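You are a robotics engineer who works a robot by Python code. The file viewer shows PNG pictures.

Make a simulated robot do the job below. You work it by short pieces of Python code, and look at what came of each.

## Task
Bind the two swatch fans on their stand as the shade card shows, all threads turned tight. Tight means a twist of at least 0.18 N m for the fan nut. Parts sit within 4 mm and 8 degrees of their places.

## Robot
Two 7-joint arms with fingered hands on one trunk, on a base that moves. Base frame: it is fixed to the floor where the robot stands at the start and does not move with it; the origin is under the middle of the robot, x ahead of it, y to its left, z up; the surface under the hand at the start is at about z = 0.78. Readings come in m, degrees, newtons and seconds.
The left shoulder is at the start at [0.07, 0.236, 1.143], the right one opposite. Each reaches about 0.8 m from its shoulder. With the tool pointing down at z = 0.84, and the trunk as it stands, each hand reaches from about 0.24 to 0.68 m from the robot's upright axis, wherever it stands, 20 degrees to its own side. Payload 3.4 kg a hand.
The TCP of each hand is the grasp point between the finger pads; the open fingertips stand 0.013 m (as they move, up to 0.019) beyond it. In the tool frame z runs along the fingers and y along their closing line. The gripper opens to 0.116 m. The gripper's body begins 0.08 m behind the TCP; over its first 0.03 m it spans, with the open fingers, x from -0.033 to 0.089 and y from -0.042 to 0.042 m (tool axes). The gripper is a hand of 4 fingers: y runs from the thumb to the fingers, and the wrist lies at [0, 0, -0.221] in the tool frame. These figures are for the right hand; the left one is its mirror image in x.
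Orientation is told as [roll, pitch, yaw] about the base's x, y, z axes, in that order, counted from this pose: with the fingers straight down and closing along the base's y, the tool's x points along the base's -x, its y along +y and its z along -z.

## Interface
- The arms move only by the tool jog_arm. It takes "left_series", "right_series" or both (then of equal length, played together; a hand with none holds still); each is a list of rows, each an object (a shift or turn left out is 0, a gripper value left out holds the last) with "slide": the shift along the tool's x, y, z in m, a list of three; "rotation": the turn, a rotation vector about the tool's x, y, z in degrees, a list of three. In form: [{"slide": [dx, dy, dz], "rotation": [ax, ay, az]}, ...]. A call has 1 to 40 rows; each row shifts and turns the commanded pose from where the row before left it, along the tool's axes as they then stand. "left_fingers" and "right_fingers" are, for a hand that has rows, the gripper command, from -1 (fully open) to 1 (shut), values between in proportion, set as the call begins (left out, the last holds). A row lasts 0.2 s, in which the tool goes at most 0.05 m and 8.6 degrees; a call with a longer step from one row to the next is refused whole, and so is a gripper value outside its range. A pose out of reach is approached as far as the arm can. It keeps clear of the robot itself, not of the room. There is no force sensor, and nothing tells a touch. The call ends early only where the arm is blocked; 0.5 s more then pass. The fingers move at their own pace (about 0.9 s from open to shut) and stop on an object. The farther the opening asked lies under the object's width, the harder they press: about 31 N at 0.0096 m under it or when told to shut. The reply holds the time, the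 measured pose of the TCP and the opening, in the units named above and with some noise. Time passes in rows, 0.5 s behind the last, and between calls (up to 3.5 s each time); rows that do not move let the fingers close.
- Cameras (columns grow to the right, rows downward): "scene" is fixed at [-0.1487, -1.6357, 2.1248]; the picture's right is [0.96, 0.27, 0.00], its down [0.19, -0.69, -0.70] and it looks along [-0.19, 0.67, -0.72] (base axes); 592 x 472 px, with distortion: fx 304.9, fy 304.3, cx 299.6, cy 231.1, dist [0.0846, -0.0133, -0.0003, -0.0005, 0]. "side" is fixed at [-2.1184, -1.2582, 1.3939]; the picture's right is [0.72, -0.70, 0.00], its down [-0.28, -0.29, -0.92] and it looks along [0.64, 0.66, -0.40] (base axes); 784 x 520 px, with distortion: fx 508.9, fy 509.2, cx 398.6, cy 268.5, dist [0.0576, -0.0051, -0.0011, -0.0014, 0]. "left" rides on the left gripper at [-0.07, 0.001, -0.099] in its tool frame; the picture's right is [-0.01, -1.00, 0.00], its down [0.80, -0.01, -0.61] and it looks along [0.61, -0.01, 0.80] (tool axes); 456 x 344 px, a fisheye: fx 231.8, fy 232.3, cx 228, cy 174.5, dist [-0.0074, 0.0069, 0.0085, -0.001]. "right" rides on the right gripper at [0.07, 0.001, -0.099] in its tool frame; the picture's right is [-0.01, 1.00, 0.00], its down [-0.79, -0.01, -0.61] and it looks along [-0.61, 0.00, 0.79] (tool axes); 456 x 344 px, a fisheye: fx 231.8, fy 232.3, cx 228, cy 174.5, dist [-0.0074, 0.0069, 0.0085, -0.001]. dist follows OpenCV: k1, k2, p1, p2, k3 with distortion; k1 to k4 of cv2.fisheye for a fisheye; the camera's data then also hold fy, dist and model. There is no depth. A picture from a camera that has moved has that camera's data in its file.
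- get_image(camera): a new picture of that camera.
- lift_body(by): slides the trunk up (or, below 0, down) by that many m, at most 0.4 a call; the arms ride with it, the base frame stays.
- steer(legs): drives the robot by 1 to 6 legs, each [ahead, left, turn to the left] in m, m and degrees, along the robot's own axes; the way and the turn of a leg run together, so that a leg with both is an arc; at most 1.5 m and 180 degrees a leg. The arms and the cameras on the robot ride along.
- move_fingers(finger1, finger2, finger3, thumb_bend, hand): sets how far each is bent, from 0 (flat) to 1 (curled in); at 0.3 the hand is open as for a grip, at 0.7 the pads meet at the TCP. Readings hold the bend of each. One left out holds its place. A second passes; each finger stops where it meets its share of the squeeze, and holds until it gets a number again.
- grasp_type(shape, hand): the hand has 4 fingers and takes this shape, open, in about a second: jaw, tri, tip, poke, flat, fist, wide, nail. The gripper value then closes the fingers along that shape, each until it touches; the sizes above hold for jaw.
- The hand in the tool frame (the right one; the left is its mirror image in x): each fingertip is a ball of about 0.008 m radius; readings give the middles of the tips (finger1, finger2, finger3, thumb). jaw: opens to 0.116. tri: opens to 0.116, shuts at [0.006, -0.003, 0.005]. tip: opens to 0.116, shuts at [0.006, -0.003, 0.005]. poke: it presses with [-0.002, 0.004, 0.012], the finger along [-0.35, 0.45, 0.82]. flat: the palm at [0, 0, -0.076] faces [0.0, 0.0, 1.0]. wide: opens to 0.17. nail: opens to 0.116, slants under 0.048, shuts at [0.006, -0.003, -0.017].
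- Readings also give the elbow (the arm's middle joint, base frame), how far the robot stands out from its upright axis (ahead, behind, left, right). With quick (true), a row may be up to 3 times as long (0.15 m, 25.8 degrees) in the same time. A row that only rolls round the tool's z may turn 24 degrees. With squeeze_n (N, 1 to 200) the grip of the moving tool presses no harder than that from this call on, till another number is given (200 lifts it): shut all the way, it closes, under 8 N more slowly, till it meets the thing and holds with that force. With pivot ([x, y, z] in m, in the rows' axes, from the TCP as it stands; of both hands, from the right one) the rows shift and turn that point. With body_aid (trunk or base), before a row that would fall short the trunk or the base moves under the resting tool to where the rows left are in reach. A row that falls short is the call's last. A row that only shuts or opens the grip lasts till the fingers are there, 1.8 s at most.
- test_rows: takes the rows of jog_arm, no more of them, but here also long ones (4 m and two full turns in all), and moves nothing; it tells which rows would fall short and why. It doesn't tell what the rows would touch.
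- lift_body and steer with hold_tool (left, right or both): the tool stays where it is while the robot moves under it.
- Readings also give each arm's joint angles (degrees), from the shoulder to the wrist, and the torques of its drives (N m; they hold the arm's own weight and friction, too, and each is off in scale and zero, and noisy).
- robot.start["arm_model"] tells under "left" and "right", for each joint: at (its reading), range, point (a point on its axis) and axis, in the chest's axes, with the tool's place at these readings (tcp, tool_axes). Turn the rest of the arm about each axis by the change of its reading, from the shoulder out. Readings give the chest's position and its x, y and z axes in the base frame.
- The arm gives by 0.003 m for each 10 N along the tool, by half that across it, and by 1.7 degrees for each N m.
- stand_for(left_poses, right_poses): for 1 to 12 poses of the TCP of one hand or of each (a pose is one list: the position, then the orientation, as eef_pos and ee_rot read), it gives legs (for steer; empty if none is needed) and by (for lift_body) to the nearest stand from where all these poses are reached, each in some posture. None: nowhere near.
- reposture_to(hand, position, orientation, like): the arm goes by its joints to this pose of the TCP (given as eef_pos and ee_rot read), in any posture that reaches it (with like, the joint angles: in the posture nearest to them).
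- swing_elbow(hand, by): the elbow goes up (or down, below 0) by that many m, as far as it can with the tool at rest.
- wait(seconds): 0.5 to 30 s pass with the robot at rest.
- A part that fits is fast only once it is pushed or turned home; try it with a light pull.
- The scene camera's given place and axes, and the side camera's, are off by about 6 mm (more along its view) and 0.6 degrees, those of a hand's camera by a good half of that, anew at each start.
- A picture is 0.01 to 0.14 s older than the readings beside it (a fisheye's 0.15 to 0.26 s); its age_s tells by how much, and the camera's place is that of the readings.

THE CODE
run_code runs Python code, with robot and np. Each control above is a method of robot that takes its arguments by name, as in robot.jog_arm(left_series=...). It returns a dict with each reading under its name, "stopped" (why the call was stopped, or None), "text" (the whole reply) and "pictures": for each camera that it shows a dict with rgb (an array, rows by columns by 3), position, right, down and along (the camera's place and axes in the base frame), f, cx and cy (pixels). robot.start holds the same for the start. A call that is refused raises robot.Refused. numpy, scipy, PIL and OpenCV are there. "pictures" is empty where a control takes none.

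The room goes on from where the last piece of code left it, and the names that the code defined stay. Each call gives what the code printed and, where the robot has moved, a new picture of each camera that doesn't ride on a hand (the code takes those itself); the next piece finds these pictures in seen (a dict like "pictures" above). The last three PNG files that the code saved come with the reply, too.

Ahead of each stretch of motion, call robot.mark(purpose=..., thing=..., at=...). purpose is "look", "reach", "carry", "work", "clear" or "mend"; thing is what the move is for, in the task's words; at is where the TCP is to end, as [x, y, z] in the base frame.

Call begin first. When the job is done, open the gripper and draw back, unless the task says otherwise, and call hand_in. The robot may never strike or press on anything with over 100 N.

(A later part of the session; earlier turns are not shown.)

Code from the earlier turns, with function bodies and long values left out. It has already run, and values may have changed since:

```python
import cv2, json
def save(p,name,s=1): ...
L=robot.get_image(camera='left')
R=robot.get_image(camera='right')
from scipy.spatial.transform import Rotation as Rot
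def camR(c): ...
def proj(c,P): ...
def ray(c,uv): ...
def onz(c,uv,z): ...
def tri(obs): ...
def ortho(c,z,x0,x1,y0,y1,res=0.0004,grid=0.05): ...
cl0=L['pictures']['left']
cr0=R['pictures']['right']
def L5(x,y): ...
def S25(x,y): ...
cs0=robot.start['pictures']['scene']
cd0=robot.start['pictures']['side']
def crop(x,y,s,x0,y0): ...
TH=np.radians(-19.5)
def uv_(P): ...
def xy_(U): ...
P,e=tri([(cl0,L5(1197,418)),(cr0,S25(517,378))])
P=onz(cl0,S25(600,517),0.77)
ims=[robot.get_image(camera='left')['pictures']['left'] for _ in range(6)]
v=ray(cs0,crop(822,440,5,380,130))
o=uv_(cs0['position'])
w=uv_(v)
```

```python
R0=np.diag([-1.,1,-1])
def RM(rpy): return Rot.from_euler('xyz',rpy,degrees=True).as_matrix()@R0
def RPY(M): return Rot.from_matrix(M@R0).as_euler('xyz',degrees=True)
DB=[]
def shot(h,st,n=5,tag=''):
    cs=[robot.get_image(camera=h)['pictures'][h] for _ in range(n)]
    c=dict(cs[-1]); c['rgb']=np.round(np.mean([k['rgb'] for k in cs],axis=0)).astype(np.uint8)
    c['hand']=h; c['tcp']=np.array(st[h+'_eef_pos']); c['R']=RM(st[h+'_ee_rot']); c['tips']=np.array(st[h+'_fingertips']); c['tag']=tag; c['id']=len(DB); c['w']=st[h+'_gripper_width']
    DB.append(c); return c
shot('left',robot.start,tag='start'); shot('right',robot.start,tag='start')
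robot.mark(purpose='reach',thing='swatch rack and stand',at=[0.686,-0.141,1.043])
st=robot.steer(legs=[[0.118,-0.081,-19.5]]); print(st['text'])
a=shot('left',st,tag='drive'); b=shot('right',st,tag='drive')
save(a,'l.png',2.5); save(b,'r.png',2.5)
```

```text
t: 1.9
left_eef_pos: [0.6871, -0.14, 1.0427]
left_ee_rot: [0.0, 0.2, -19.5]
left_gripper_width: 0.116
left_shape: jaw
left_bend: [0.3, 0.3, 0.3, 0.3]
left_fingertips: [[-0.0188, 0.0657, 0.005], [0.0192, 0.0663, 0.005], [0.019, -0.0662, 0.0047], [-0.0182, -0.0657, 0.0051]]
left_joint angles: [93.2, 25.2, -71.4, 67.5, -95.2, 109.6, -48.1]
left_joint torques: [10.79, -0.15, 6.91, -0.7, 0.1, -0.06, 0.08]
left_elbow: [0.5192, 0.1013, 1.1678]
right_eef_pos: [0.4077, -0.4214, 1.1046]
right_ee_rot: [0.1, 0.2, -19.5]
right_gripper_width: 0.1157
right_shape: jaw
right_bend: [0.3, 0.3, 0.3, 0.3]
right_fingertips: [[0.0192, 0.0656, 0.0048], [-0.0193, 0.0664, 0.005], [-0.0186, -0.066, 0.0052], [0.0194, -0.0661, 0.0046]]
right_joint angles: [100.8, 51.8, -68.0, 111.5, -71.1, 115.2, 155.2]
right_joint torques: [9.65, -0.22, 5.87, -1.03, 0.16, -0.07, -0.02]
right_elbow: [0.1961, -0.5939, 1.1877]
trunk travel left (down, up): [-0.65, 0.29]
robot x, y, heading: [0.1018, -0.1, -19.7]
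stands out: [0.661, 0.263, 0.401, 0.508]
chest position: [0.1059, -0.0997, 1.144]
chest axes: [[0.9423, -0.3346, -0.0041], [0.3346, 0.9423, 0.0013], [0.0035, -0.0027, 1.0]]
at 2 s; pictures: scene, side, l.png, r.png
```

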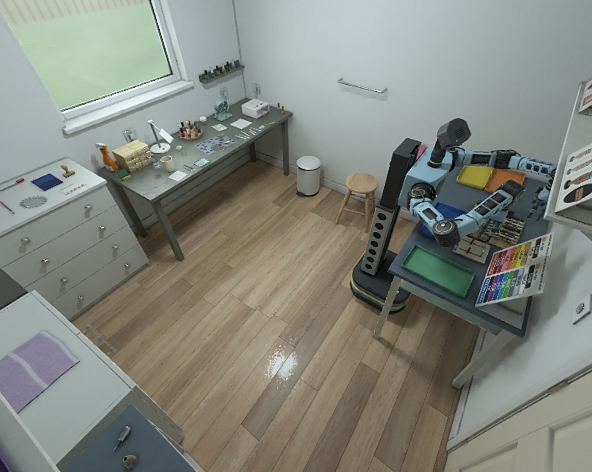

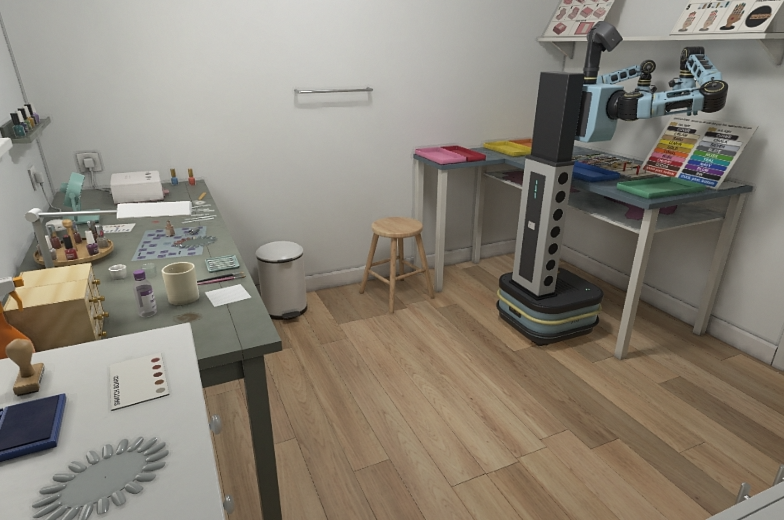

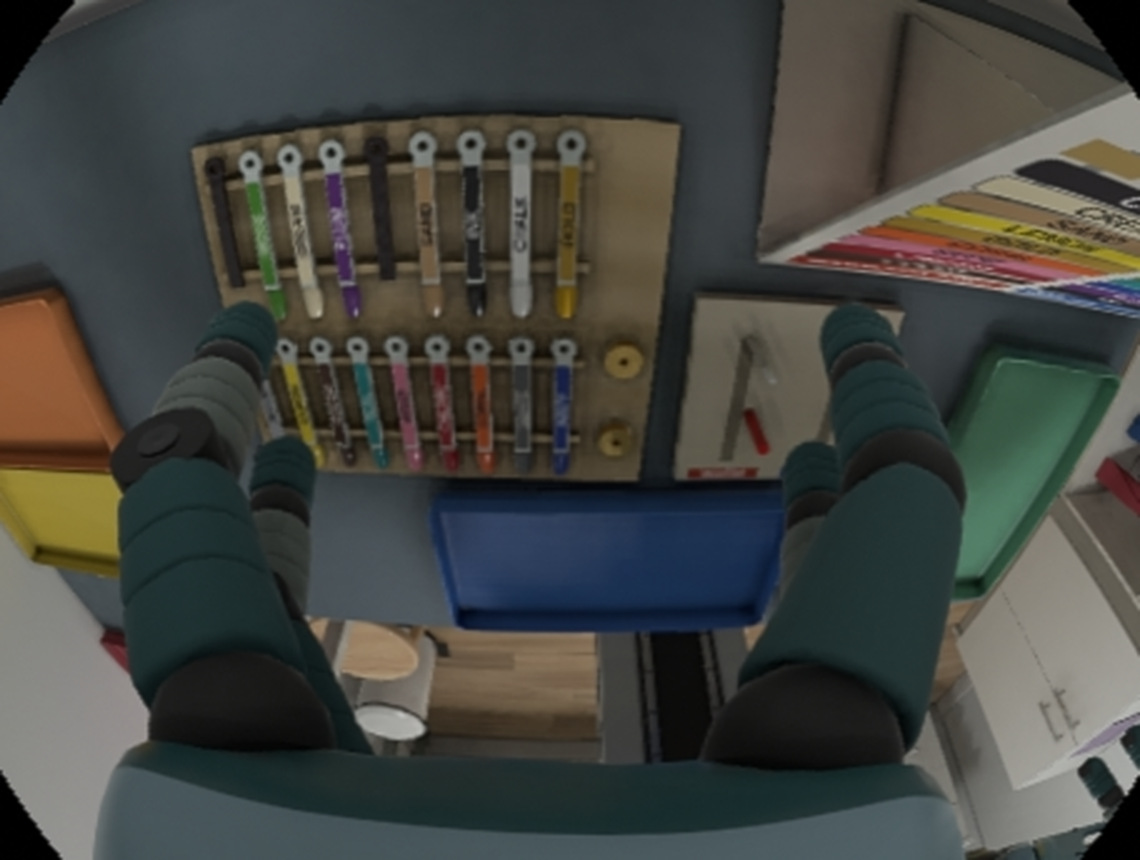

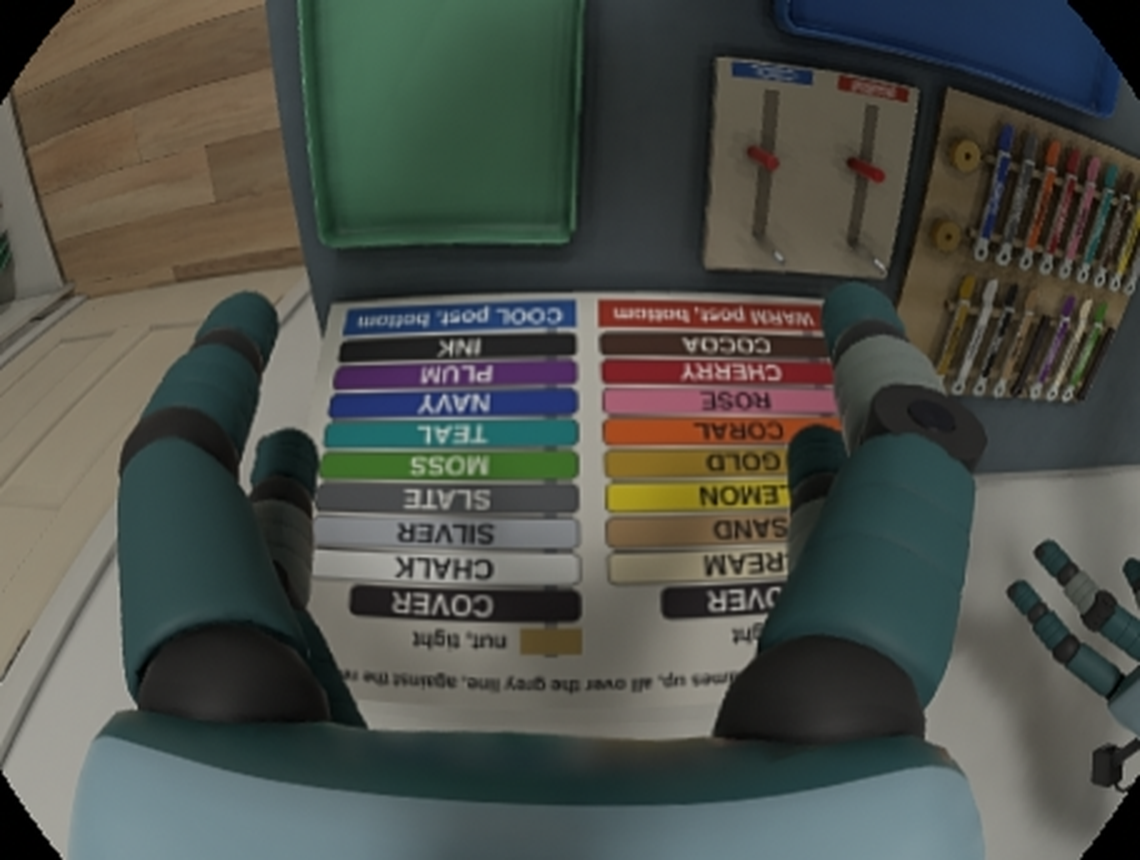

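```python
def U2X(U):
    U=np.asarray(U,float); c,s=np.cos(TH),np.sin(TH)
    return np.stack([U[...,0]*c-U[...,1]*s,U[...,0]*s+U[...,1]*c,U[...,2]],-1)
def X2U(P):
    P=np.asarray(P,float); c,s=np.cos(TH),np.sin(TH)
    return np.stack([P[...,0]*c+P[...,1]*s,-P[...,0]*s+P[...,1]*c,P[...,2]],-1)
def orthoU(c,z,x0,x1,y0,y1,res=0.0004,grid=0.02,gain=1.0):
    xs=np.arange(x1,x0,-res); ys=np.arange(y1,y0,-res)
    X,Y=np.meshgrid(xs,ys,indexing='ij')
    uv=proj(c,U2X(np.stack([X,Y,np.full_like(X,z)],-1))).astype(np.float32)
    im=cv2.remap(c['rgb'],uv[...,0],uv[...,1],cv2.INTER_CUBIC)
    im=np.clip(im*gain,0,255).astype(np.uint8)
    if grid:
        for x in np.arange(np.ceil(x0/grid)*grid,x1,grid):
            r=int(round((x1-x)/res)); cv2.line(im,(0,r),(12,r),(255,255,0),1); cv2.putText(im,'%.3f'%x,(14,r+4),0,0.35,(255,255,0),1)
        for y in np.arange(np.ceil(y0/grid)*grid,y1,grid):
            r=int(round((y1-y)/res)); cv2.line(im,(r,0),(r,12),(255,255,0),1); cv2.putText(im,'%.3f'%y,(r-15,24),0,0.35,(255,255,0),1)
    return im
save(orthoU(DB[2],0.787,0.44,0.76,-0.02,0.38,0.0003,gain=1.3),'l.png')
save(orthoU(DB[0],0.787,0.44,0.76,-0.02,0.38,0.0003,gain=1.3),'s.png')
save(orthoU(DB[3],0.787,0.44,0.76,-0.18,0.38,0.0004,gain=1.3),'r.png')
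```

```text
at 2 s; pictures: l.png, s.png, r.png
```

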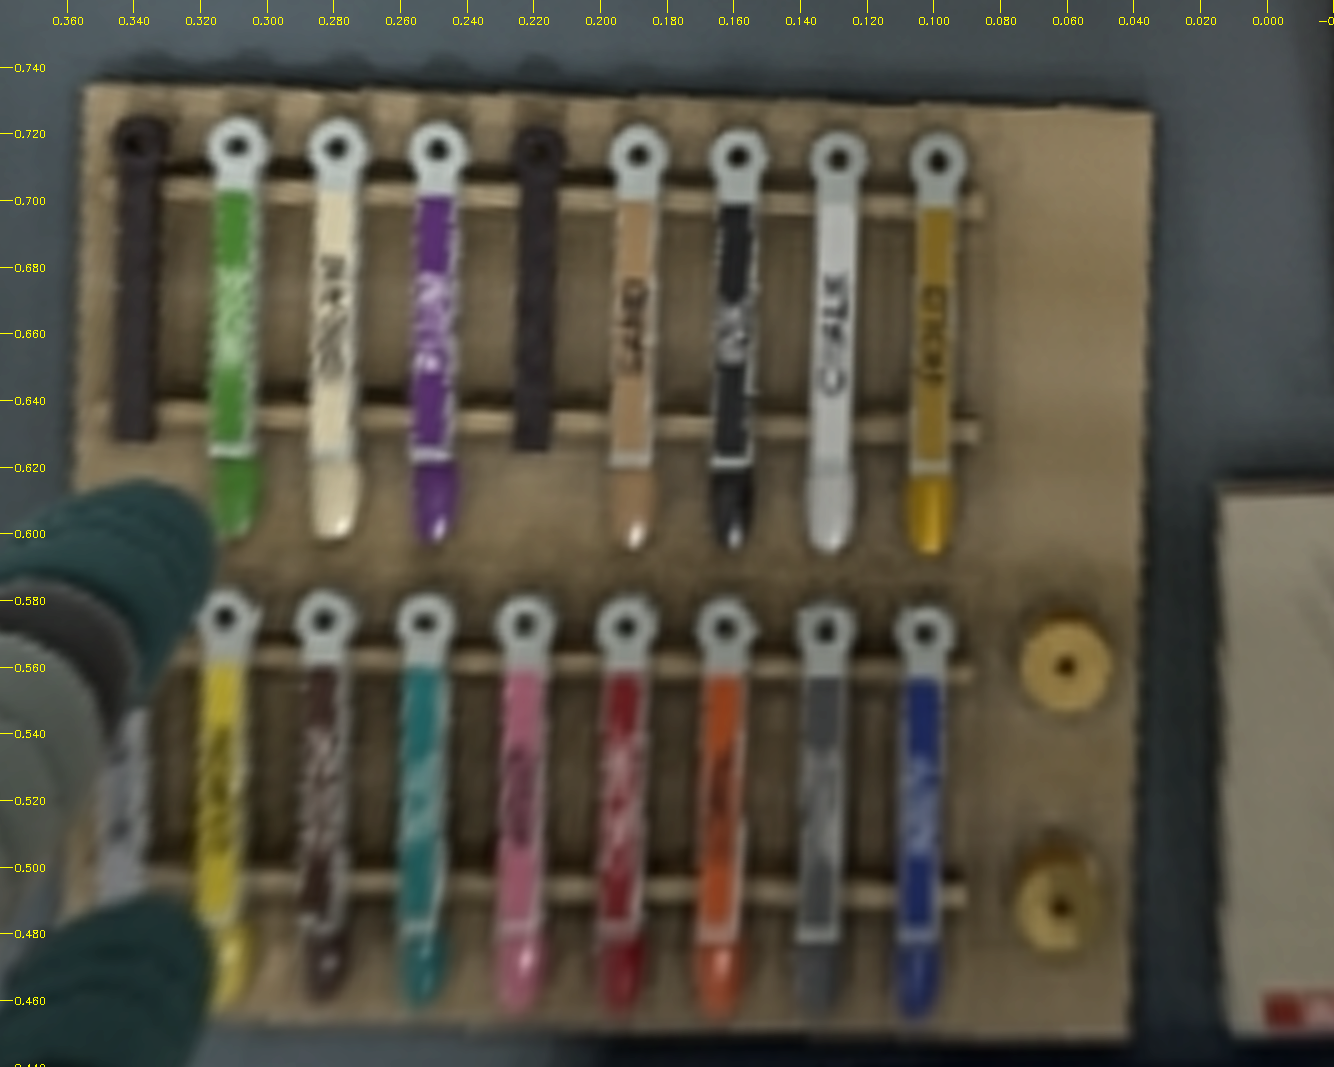

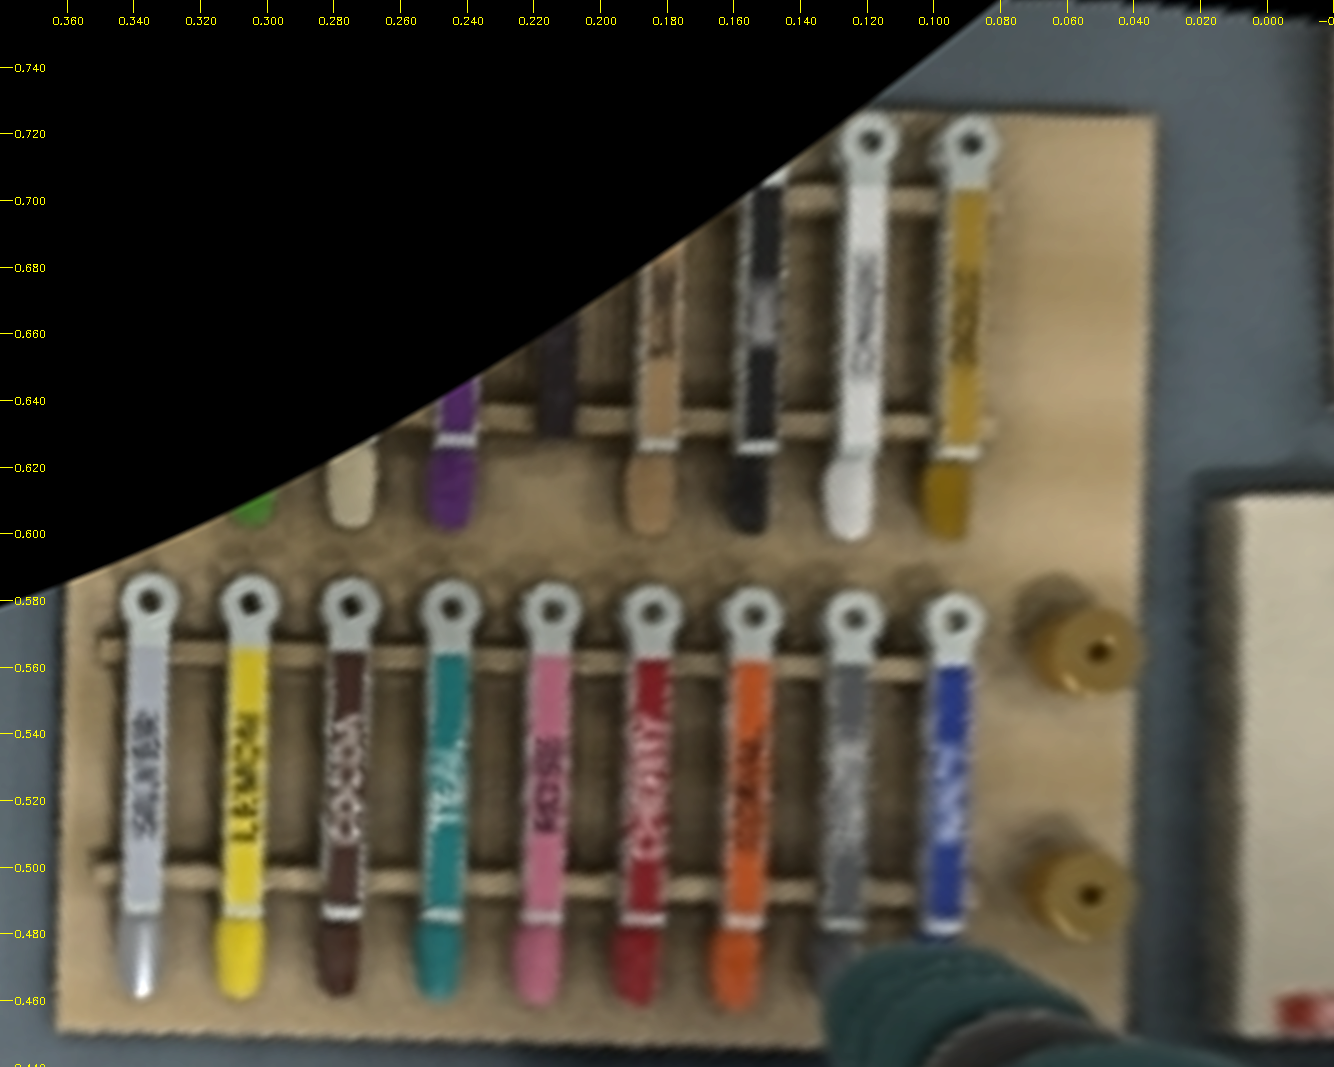

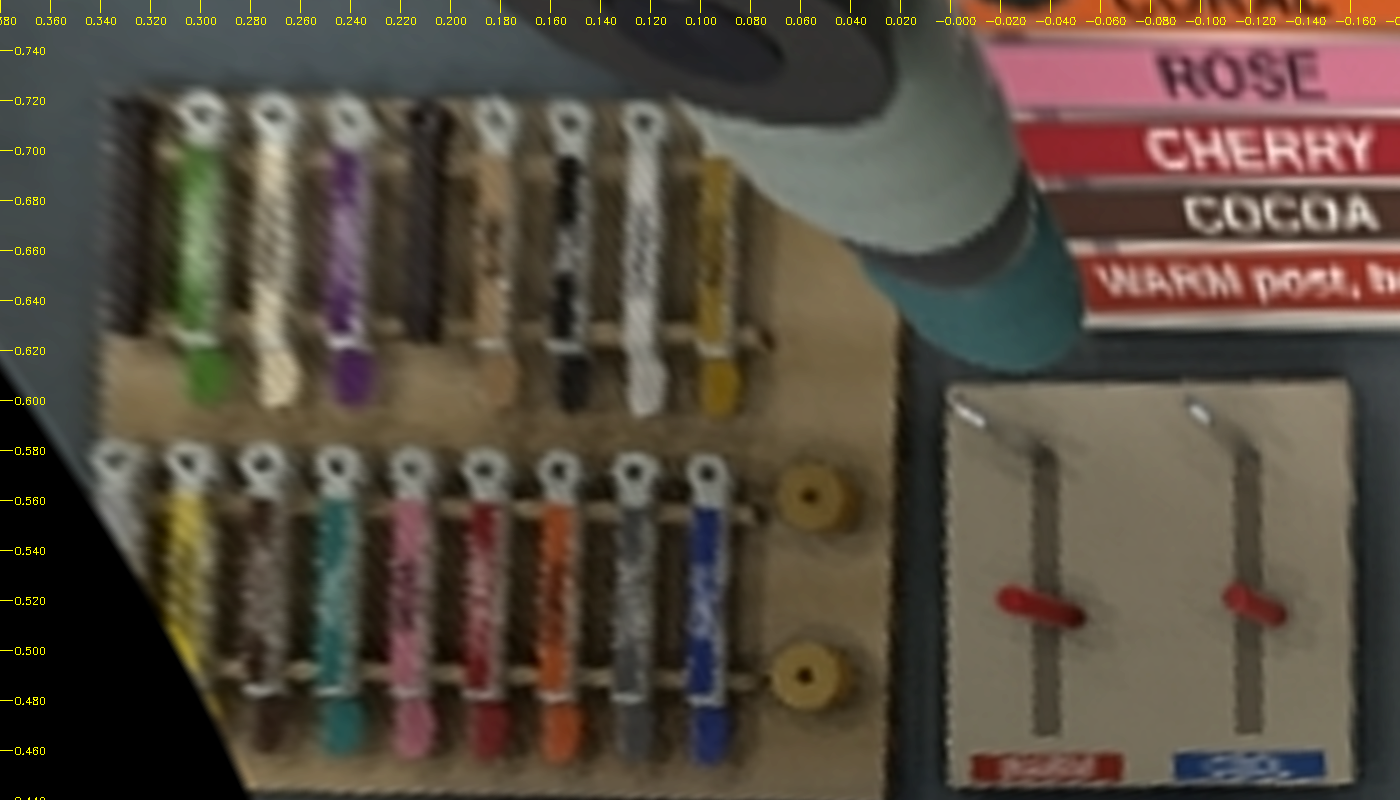

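```python
from scipy import ndimage as ndi
NEAR=['SILVER','LEMON','COCOA','TEAL','ROSE','CHERRY','CORAL','SLATE','NAVY']
FAR=['COVER1','MOSS','CREAM','PLUM','COVER2','SAND','INK','CHALK','GOLD']
def patch(c,U,half=0.014,res=0.0002):
    n=int(round(half/res)); d=np.arange(n,-n-1,-1)*res
    X,Y=np.meshgrid(U[0]+d,U[1]+d,indexing='ij')
    uv=proj(c,U2X(np.stack([X,Y,np.full_like(X,U[2])],-1))).astype(np.float32)
    return cv2.remap(c['rgb'].astype(np.float32),uv[...,0],uv[...,1],cv2.INTER_CUBIC),n
def find_eye(c,U,search=0.005,res=0.0002):
    im,n=patch(c,U,0.008+search,res); g=im.mean(-1)
    m=int(round(0.008/res)); yy,xx=np.mgrid[-m:m+1,-m:m+1]*res; r=np.hypot(xx,yy)
    hole=np.clip((0.0031-r)/0.001+.5,0,1); ring=np.clip((r-0.0036)/0.001+.5,0,1)*np.clip((0.0072-r)/0.001+.5,0,1)
    T=(ring/ring.sum()-hole/hole.sum()).astype(np.float32)
    S=cv2.matchTemplate(g,T,cv2.TM_CCORR)
    i,j=np.unravel_index(S.argmax(),S.shape); k=(S.shape[0]-1)/2
    sc=S[i,j]
    if 0<i<S.shape[0]-1 and 0<j<S.shape[1]-1:
        di=0.5*(S[i-1,j]-S[i+1,j])/(S[i-1,j]-2*S[i,j]+S[i+1,j]); dj=0.5*(S[i,j-1]-S[i,j+1])/(S[i,j-1]-2*S[i,j]+S[i,j+1])
    else: di=dj=0; sc=0
    Q=np.array([U[0]-(i+di-k)*res,U[1]-(j+dj-k)*res,U[2]])
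    return Q,proj(c,U2X(Q)),sc
OBS={}
def grid_guess(navy,gold,slope):
    G={}
    for i,n in enumerate(NEAR): G[n]=np.array([navy[0]+(8-i)*slope,navy[1]+(8-i)*0.030,0.787])
    for i,n in enumerate(FAR): G[n]=np.array([gold[0]+(8-i)*slope,gold[1]+(8-i)*0.030,0.787])
    return G
for k,G,names in [(0,grid_guess((0.574,0.094),(0.717,0.089),0.0007),NEAR+['CHALK','GOLD']),(2,grid_guess((0.570,0.103),(0.712,0.099),0.0007),NEAR[1:]+[n for n in FAR if 'COVER' not in n]),(3,grid_guess((0.571,0.097),(0.711,0.093),0.0005),NEAR[2:]+['CHALK','INK']),(1,grid_guess((0.574,0.094),(0.717,0.089),0.0007),NEAR[4:]+['GOLD','INK','CHALK'])]:
    for n in names:
        Q,px,sc=find_eye(DB[k],G[n]); print(k,n,Q,round(float(sc)))
        if sc>15: OBS[(k,n)]=px
```

```text
0 SILVER [0.5796 0.3351 0.787 ] 84
0 LEMON [0.579  0.3049 0.787 ] 82
0 COCOA [0.5782 0.2748 0.787 ] 72
0 TEAL [0.5775 0.2445 0.787 ] 63
0 ROSE [0.5767 0.2143 0.787 ] 59
0 CHERRY [0.5761 0.1842 0.787 ] 57
0 CORAL [0.5752 0.1538 0.787 ] 59
0 SLATE [0.5743 0.1237 0.787 ] 57
0 NAVY [0.5737 0.0931 0.787 ] 58
0 CHALK [0.7176 0.1189 0.787 ] 63
0 GOLD [0.7169 0.0888 0.787 ] 61
2 LEMON [0.5746 0.3126 0.787 ] 58
2 COCOA [0.5739 0.2829 0.787 ] 61
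2 TEAL [0.5732 0.2526 0.787 ] 57
2 ROSE [0.5726 0.2226 0.787 ] 55
2 CHERRY [0.5718 0.1923 0.787 ] 53
2 CORAL [0.5715 0.1624 0.787 ] 51
2 SLATE [0.5705 0.1324 0.787 ] 51
2 NAVY [0.5698 0.1025 0.787 ] 49
2 MOSS [0.7161 0.309  0.787 ] 76
2 CREAM [0.7156 0.279  0.787 ] 81
2 PLUM [0.715  0.2488 0.787 ] 83
2 SAND [0.7134 0.1885 0.787 ] 73
2 INK [0.7129 0.1586 0.787 ] 74
2 CHALK [0.7121 0.1285 0.787 ] 62
2 GOLD [0.7114 0.0986 0.787 ] 62
3 COCOA [0.5745 0.275  0.787 ] 49
3 TEAL [0.5736 0.2453 0.787 ] 45
3 ROSE [0.5726 0.2156 0.787 ] 29
3 CHERRY [0.5721 0.1864 0.787 ] 41
3 CORAL [0.5717 0.1568 0.787 ] 43
3 SLATE [0.5712 0.1266 0.787 ] 49
3 NAVY [0.5706 0.0971 0.787 ] 44
3 CHALK [0.7111 0.1227 0.787 ] 39
3 INK [0.7109 0.1523 0.787 ] 38
1 ROSE [0.5784 0.2125 0.787 ] 44
1 CHERRY [0.5777 0.183  0.787 ] 35
1 CORAL [0.5768 0.1533 0.787 ] 42
1 SLATE [0.5763 0.1233 0.787 ] 56
1 NAVY [0.5758 0.0937 0.787 ] 54
1 GOLD [0.7165 0.0898 0.787 ] 32
1 INK [0.7164 0.1488 0.787 ] 19
1 CHALK [0.7163 0.1202 0.787 ] 31
at 2 s; pictures: none, as the robot has not moved
```

```python
robot.mark(purpose='reach',thing='COCOA swatch',at=list(map(float,U2X([0.53,0.283,0.80]))))
st=robot.grasp_type(shape='tip',hand='left'); print(st['text'])
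a=shot('left',st,tag='tip'); save(a,'l.png',2.5)
```

```text
t: 2.8
left_eef_pos: [0.6855, -0.1373, 1.0432]
left_ee_rot: [0.0, 0.1, -19.5]
left_gripper_width: 0.116
left_shape: tip
left_bend: [0.3, 0.3, 0.3, 0.3]
left_fingertips: [[-0.0188, 0.0657, 0.005], [0.0192, 0.0663, 0.005], [0.019, -0.0662, 0.0047], [-0.0182, -0.0657, 0.0051]]
left_joint angles: [93.2, 25.3, -71.4, 67.6, -95.2, 109.6, -48.1]
left_joint torques: [10.91, -1.3, 6.22, -0.79, 0.0, -0.19, 0.02]
left_elbow: [0.5192, 0.1013, 1.1678]
right_eef_pos: [0.4064, -0.4185, 1.1051]
right_ee_rot: [0.1, 0.1, -19.5]
right_gripper_width: 0.1157
right_shape: jaw
right_bend: [0.3, 0.3, 0.3, 0.3]
right_fingertips: [[0.0192, 0.0656, 0.0048], [-0.0193, 0.0664, 0.005], [-0.0186, -0.066, 0.0052], [0.0194, -0.0661, 0.0046]]
right_joint angles: [100.9, 51.9, -68.0, 111.5, -71.1, 115.2, 155.2]
right_joint torques: [8.97, -0.52, 5.31, -1.49, 0.03, -0.07, -0.1]
right_elbow: [0.1961, -0.5939, 1.1877]
trunk travel left (down, up): [-0.65, 0.29]
robot x, y, heading: [0.1018, -0.0999, -19.6]
stands out: [0.659, 0.263, 0.402, 0.507]
chest position: [0.104, -0.0993, 1.1438]
chest axes: [[0.9424, -0.3344, -0.003], [0.3344, 0.9424, 0.0003], [0.0027, -0.0013, 1.0]]
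at 3 s; pictures: scene, side, l.png
```

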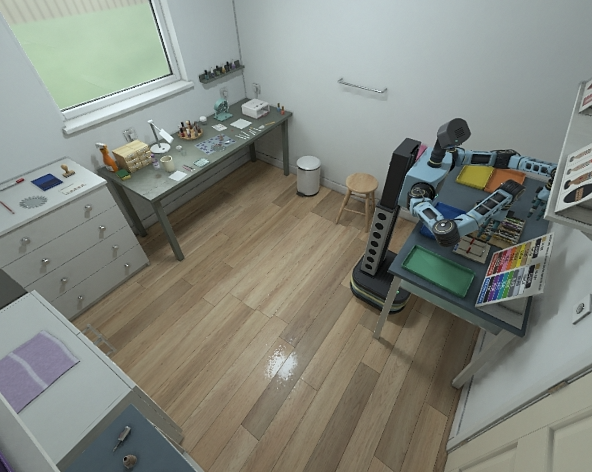

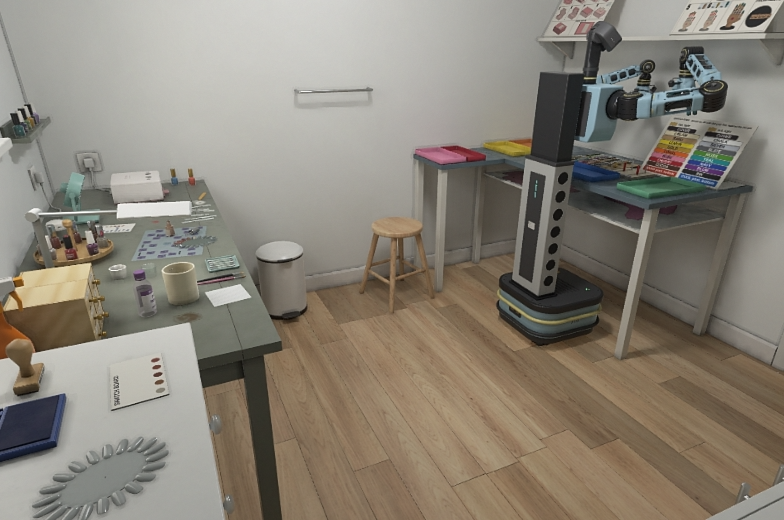

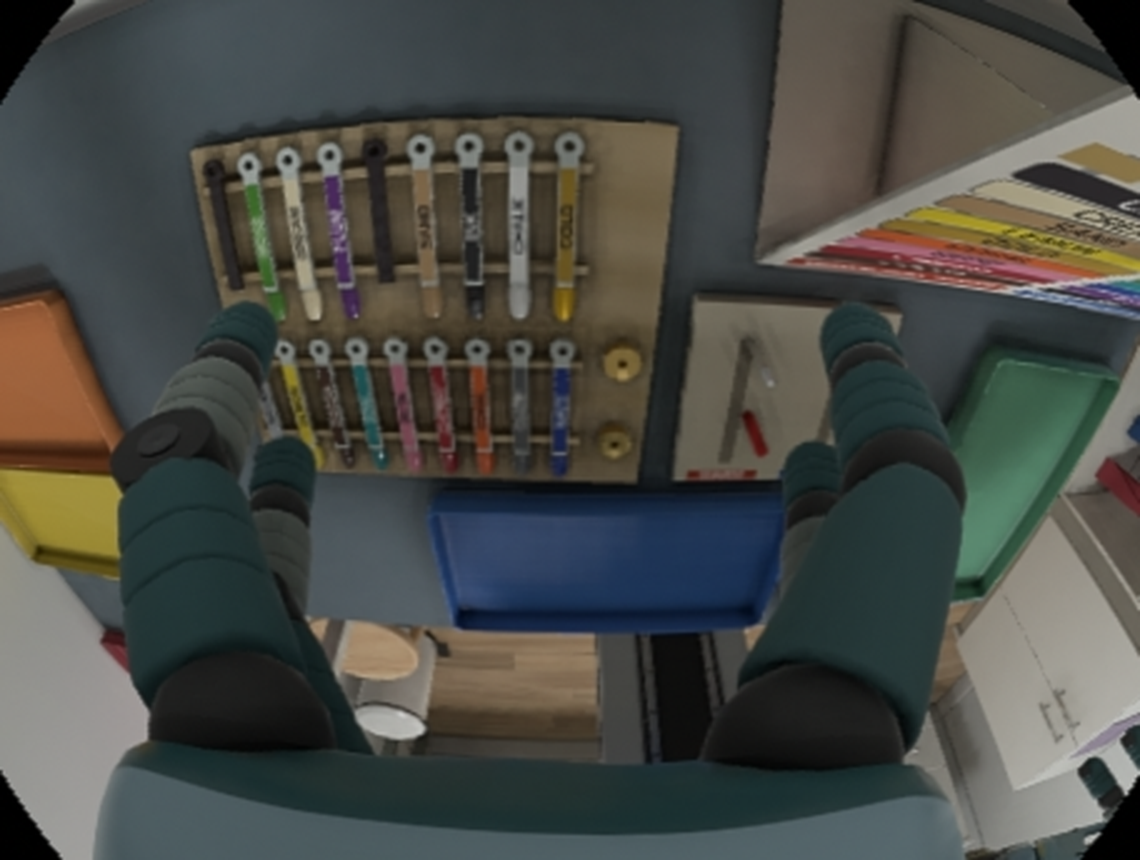

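```python
from scipy.spatial.transform import Slerp
shot('right',st,tag='tip')
RU=Rot.from_euler('z',TH).as_matrix()
def RD(yaw=0,roll=0,pitch=0):
    "tool orientation in base frame from angles in table axes"
    return RU@Rot.from_euler('xyz',[roll,pitch,yaw],degrees=True).as_matrix()@R0
def angU(M): return Rot.from_matrix(RU.T@M@R0).as_euler('xyz',degrees=True)
CMD={h:[np.array(st[h+'_eef_pos']),RM(st[h+'_ee_rot'])] for h in ('left','right')}
def gv(w): return float(np.clip(1-w/0.058,-1,1))
def plan(h,wps,R1=None,v=0.04,n=None,rnd=0.015,rv=7.5,rspan=(0,1),start=None):
    p0,Ra=CMD[h] if start is None else start
    pts=[p0]+[U2X(w) for w in wps]
    dense=[pts[0]]
    for i in range(1,len(pts)-1):
        a,b,c=pts[i-1],pts[i],pts[i+1]; la=np.linalg.norm(b-a); lb=np.linalg.norm(c-b)
        r=min(rnd,la*0.5,lb*0.5)
        s=b+(a-b)/max(la,1e-9)*r; e=b+(c-b)/max(lb,1e-9)*r
        for t in np.linspace(0,1,9): dense.append((1-t)**2*s+2*t*(1-t)*b+t*t*e)
    dense.append(pts[-1]); dense=np.array(dense)
    S=np.r_[0,np.cumsum(np.linalg.norm(np.diff(dense,axis=0),axis=1)+1e-12)]
    R1=Ra if R1 is None else R1
    rvv=Rot.from_matrix(Ra.T@R1).as_rotvec(); ang=np.degrees(np.linalg.norm(rvv))
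    if n is None: n=max(1,int(np.ceil(1.5*max(S[-1]/v,ang/rv/(rspan[1]-rspan[0])))))
    t=np.arange(1,n+1)/n; f=t*t*(3-2*t)
    out=[]
    for x in f:
        p=np.array([np.interp(x*S[-1],S,dense[:,k]) for k in range(3)])
        y=np.clip((x-rspan[0])/(rspan[1]-rspan[0]),0,1)
        out.append((p,Ra@Rot.from_rotvec(rvv*y).as_matrix()))
    return out
def rows_of(h,poses):
    p,Ra=CMD[h]; rows=[]
    for q,Rb in poses:
        rows.append({'slide':[float(x) for x in Ra.T@(q-p)],'rotation':[float(x) for x in Rot.from_matrix(Ra.T@Rb).as_rotvec(degrees=True)]}); p,Ra=q,Rb
    return rows
def play(left=None,right=None,lw=None,rw=None,hold=0,test=False,**kw):
    global st
    P={h:list(p) for h,p in (('left',left),('right',right)) if p is not None}
    n=max(len(p) for p in P.values())+hold
    for h in P:
        if not P[h]: P[h]=[tuple(CMD[h])]
        P[h]+=[P[h][-1]]*(n-len(P[h]))
    args={h+'_series':rows_of(h,P[h]) for h in P}
    if test: return robot.test_rows(**args)
    if lw is not None: args['left_fingers']=gv(lw)
    if rw is not None: args['right_fingers']=gv(rw)
    st=robot.jog_arm(**args,**kw)
    for h in P: CMD[h]=[P[h][-1][0].copy(),P[h][-1][1].copy()]
    if st['stopped']: print('STOPPED',st['stopped'])
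    return st
def info(h='left'):
    p=X2U(st[h+'_eef_pos']); 
    print('t',st['t'],h,'U',p,'ang',angU(RM(st[h+'_ee_rot'])).round(2),'err mm',((p-X2U(CMD[h][0]))*1000).round(1),'w',st[h+'_gripper_width'],'bend',st[h+'_bend'])
RR=RD(90)  # camera on the -v side
RR=RU@Rot.from_euler('x',30,degrees=True).as_matrix()@RU.T@RR
print(RU.T@RR)
pr=plan('right',[[0.54,-0.235,0.85]],RR); pl=plan('left',[[0.60,0.20,0.90]],RD(-1.4),n=len(pr))
print(len(pr)); print(play(pl,pr,test=True)['text'])
```

```text
[[-0.    -1.    -0.   ]
 [-0.866  0.     0.5  ]
 [-0.5    0.    -0.866]]
19
every row is in reach
left fingertips at the last pose, as now bent (base frame): [[0.673, 0.044, 0.895], [0.638, 0.057, 0.895], [0.59, -0.066, 0.895], [0.626, -0.08, 0.895]]
right fingertips at the last pose, as now bent (base frame): [[0.364, -0.393, 0.837], [0.375, -0.362, 0.856], [0.499, -0.406, 0.855], [0.488, -0.437, 0.836]]
at 3 s; pictures: scene, side
```

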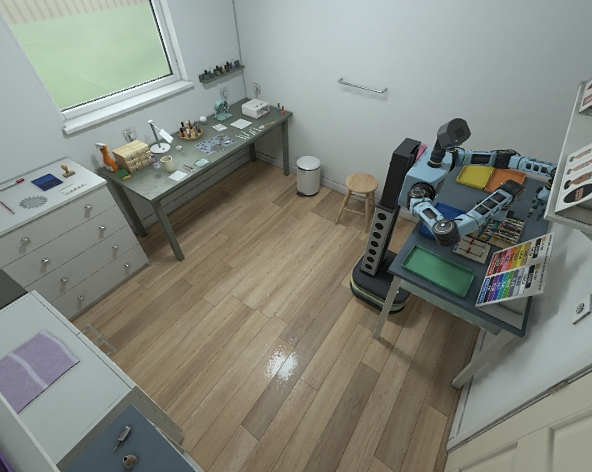

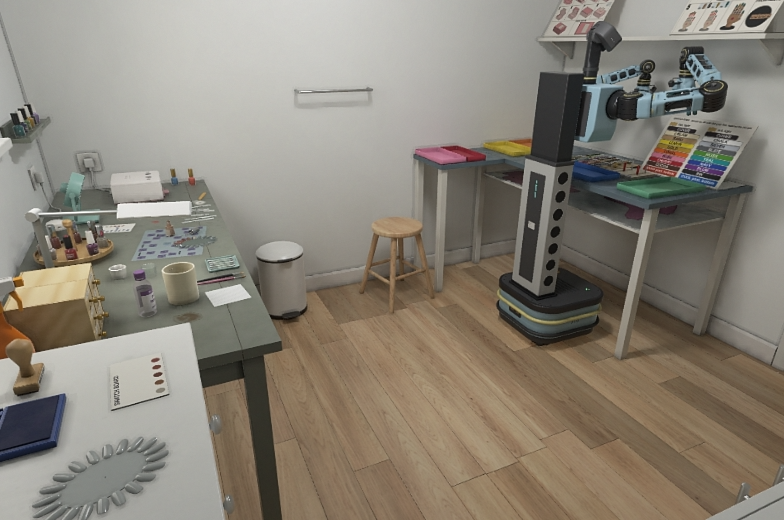

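```python
robot.mark(purpose='reach',thing='COCOA swatch (right hand clears the way and watches the posts)',at=list(map(float,U2X([0.60,0.20,0.90]))))
play(pl,pr,lw=0.05,hold=3); print(st['text']); info(); info('right')
a=shot('left',st,tag='mid'); b=shot('right',st,tag='obs'); save(a,'l.png',2.5); save(b,'r.png',2.5)
```

```text
t: 8.0
left_eef_pos: [0.6308, -0.0111, 0.8994]
left_ee_rot: [0.0, -0.2, -21.1]
left_gripper_width: 0.0499
left_shape: tip
left_bend: [0.53, 0.53, 0.53, 0.52]
left_fingertips: [[-0.019, 0.0336, 0.0033], [0.0188, 0.0325, 0.0049], [0.0196, -0.033, 0.0045], [-0.0184, -0.033, 0.0035]]
left_joint angles: [81.5, 58.9, -83.0, 104.9, -94.5, 90.6, -45.9]
left_joint torques: [8.02, -0.03, 7.52, -0.15, -0.01, -0.12, 0.03]
left_elbow: [0.4742, 0.256, 1.1227]
right_eef_pos: [0.4311, -0.402, 0.8506]
right_ee_rot: [0.2, -29.8, 70.1]
right_gripper_width: 0.1157
right_shape: jaw
right_bend: [0.3, 0.3, 0.3, 0.3]
right_fingertips: [[0.0192, 0.0656, 0.0048], [-0.0193, 0.0664, 0.005], [-0.0186, -0.066, 0.0052], [0.0194, -0.0661, 0.0046]]
right_joint angles: [67.7, 69.9, -82.9, 115.6, -79.9, 60.4, 38.6]
right_joint torques: [8.22, 2.81, 6.38, 1.45, 0.26, -0.31, -0.03]
right_elbow: [0.113, -0.6143, 1.0963]
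left joints allow a turn about the tool's z of: [120.0, -220.0]
right joints allow a turn about the tool's z of: [130.0, -210.0]
trunk travel left (down, up): [-0.65, 0.29]
robot x, y, heading: [0.1018, -0.0999, -19.6]
stands out: [0.566, 0.263, 0.523, 0.55]
chest position: [0.1043, -0.0994, 1.1415]
chest axes: [[0.9424, -0.3344, -0.0025], [0.3344, 0.9424, 0.0001], [0.0023, -0.0009, 1.0]]
t 8.0 left U [0.5983 0.2001 0.8994] ang [ 0.  -0.2 -1.6] err mm [-1.7  0.1 -0.6] w 0.0499 bend [0.53, 0.53, 0.53, 0.52]
t 8.0 right U [ 0.5406 -0.235   0.8506] ang [  0.2 -29.8  89.6] err mm [ 0.6 -0.   0.6] w 0.1157 bend [0.3, 0.3, 0.3, 0.3]
at 8 s; pictures: scene, side, l.png, r.png
```

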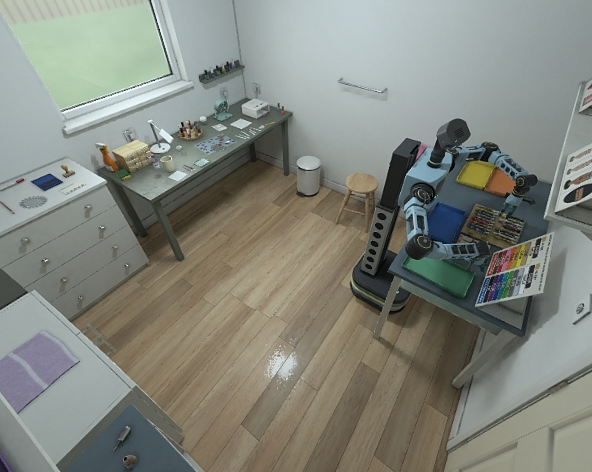

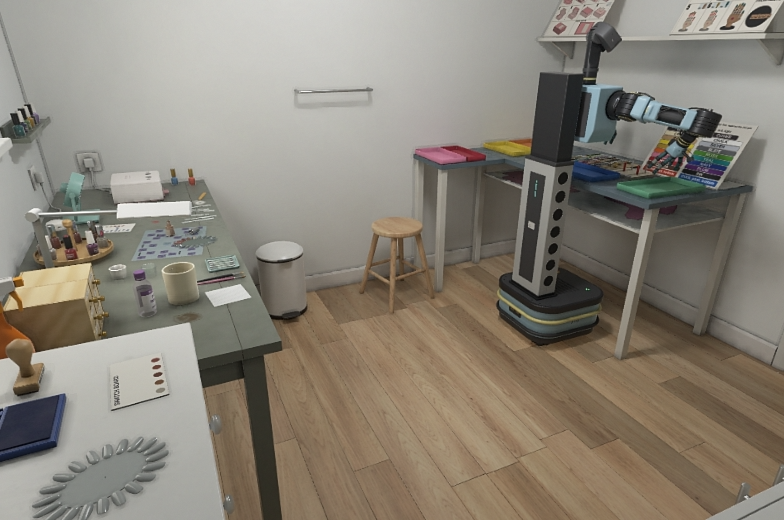

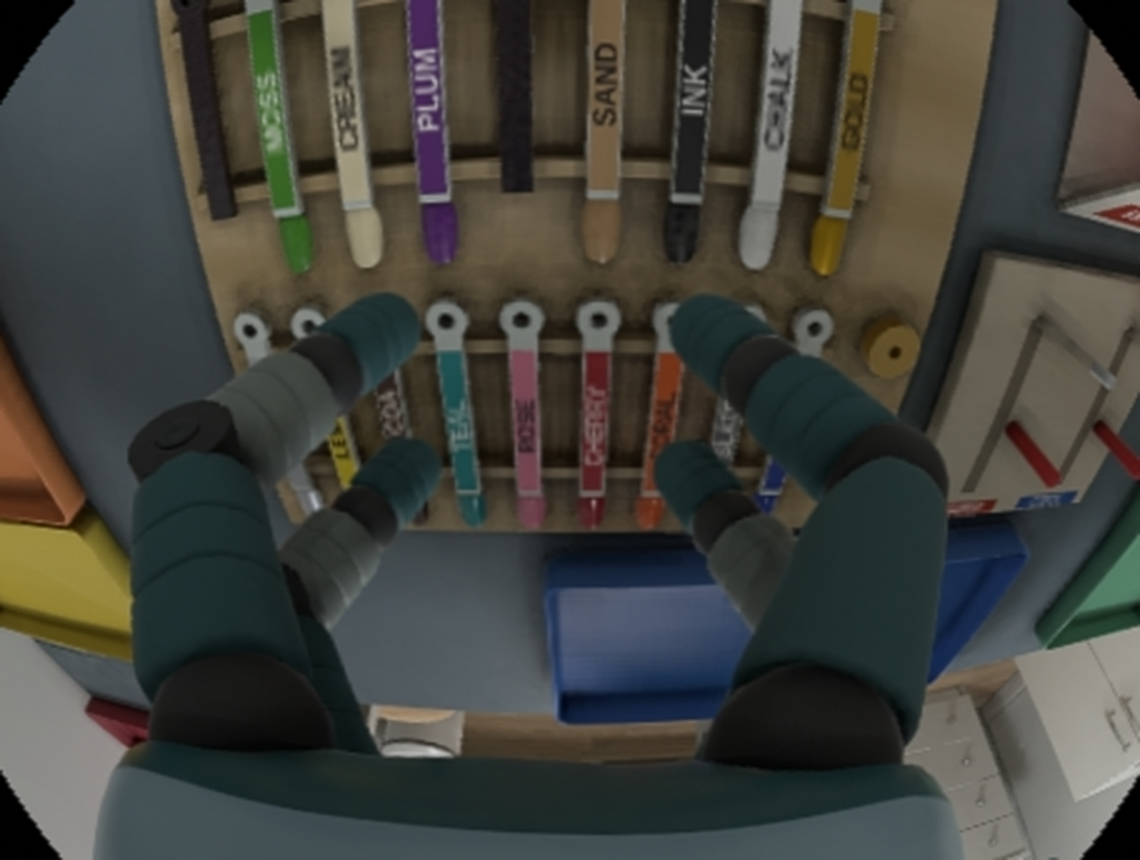

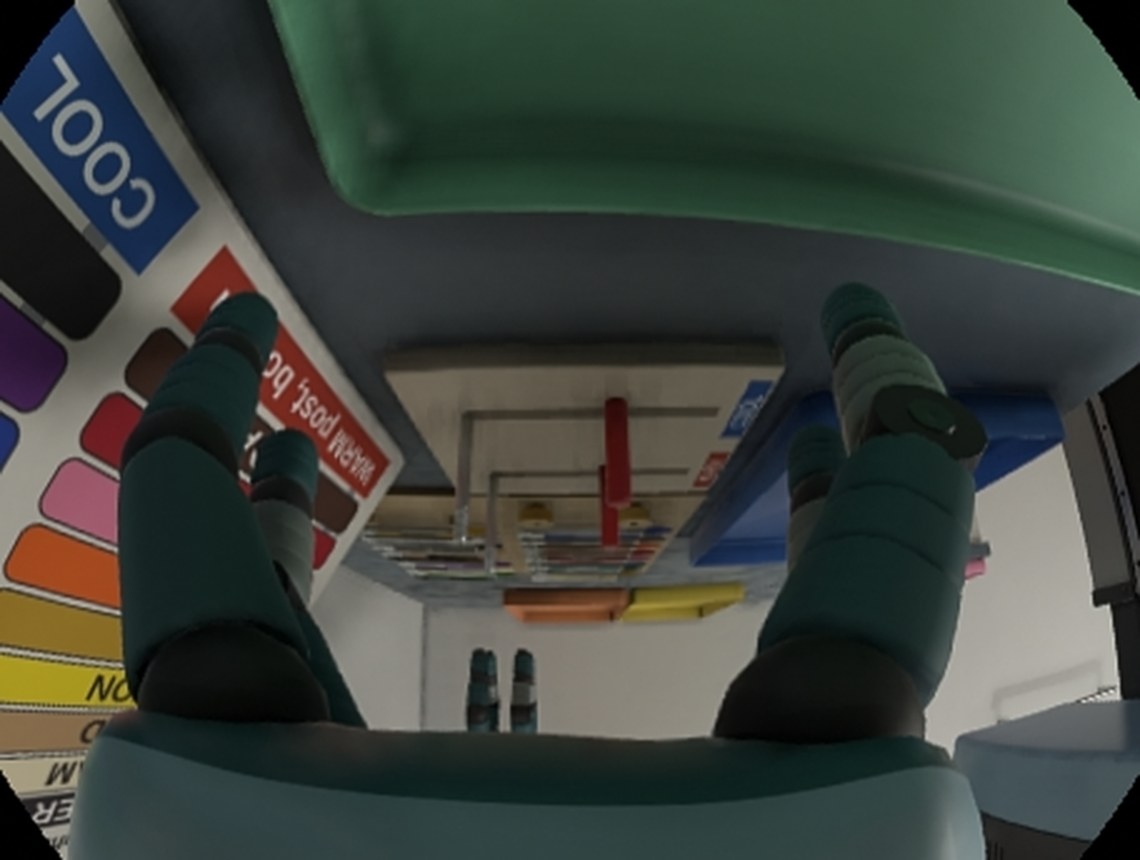

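```python
def toolplane(c,x,res=0.0002,y0=-0.09,y1=0.09,z0=-0.10,z1=0.025,gain=1.6):
    ys=np.arange(y1,y0,-res); zs=np.arange(z0,z1,res)
    Z,Y=np.meshgrid(zs,ys,indexing='ij')
    P=np.stack([np.full_like(Y,x),Y,Z],-1)@c['R'].T+c['tcp']
    uv=proj(c,P).astype(np.float32); im=cv2.remap(c['rgb'],uv[...,0],uv[...,1],cv2.INTER_CUBIC)
    im=np.clip(im*gain,0,255).astype(np.uint8)
    for t in c['tips']:
        if abs(t[0]-x)<0.01: cv2.circle(im,(int(round((y1-t[1])/res)),int(round((t[2]-z0)/res))),int(0.008/res),(255,0,0),1)
    for y in np.arange(-0.08,0.081,0.01): cv2.line(im,(int((y1-y)/res),0),(int((y1-y)/res),10),(255,255,0),1)
    for z in np.arange(-0.1,0.021,0.01): cv2.line(im,(0,int((z-z0)/res)),(10,int((z-z0)/res)),(255,255,0),1)
    return im
save(np.vstack([toolplane(DB[6],-0.019),toolplane(DB[4],-0.019)]),'l.png')
save(np.vstack([toolplane(DB[6],0.019),toolplane(DB[4],0.019)]),'s.png')
save(np.ascontiguousarray(np.clip(DB[7]['rgb'][130:300,140:320][::-1,::-1]*1.4,0,255).astype(np.uint8)),'r.png',6)
```

```text
at 8 s; pictures: l.png, s.png, r.png
```

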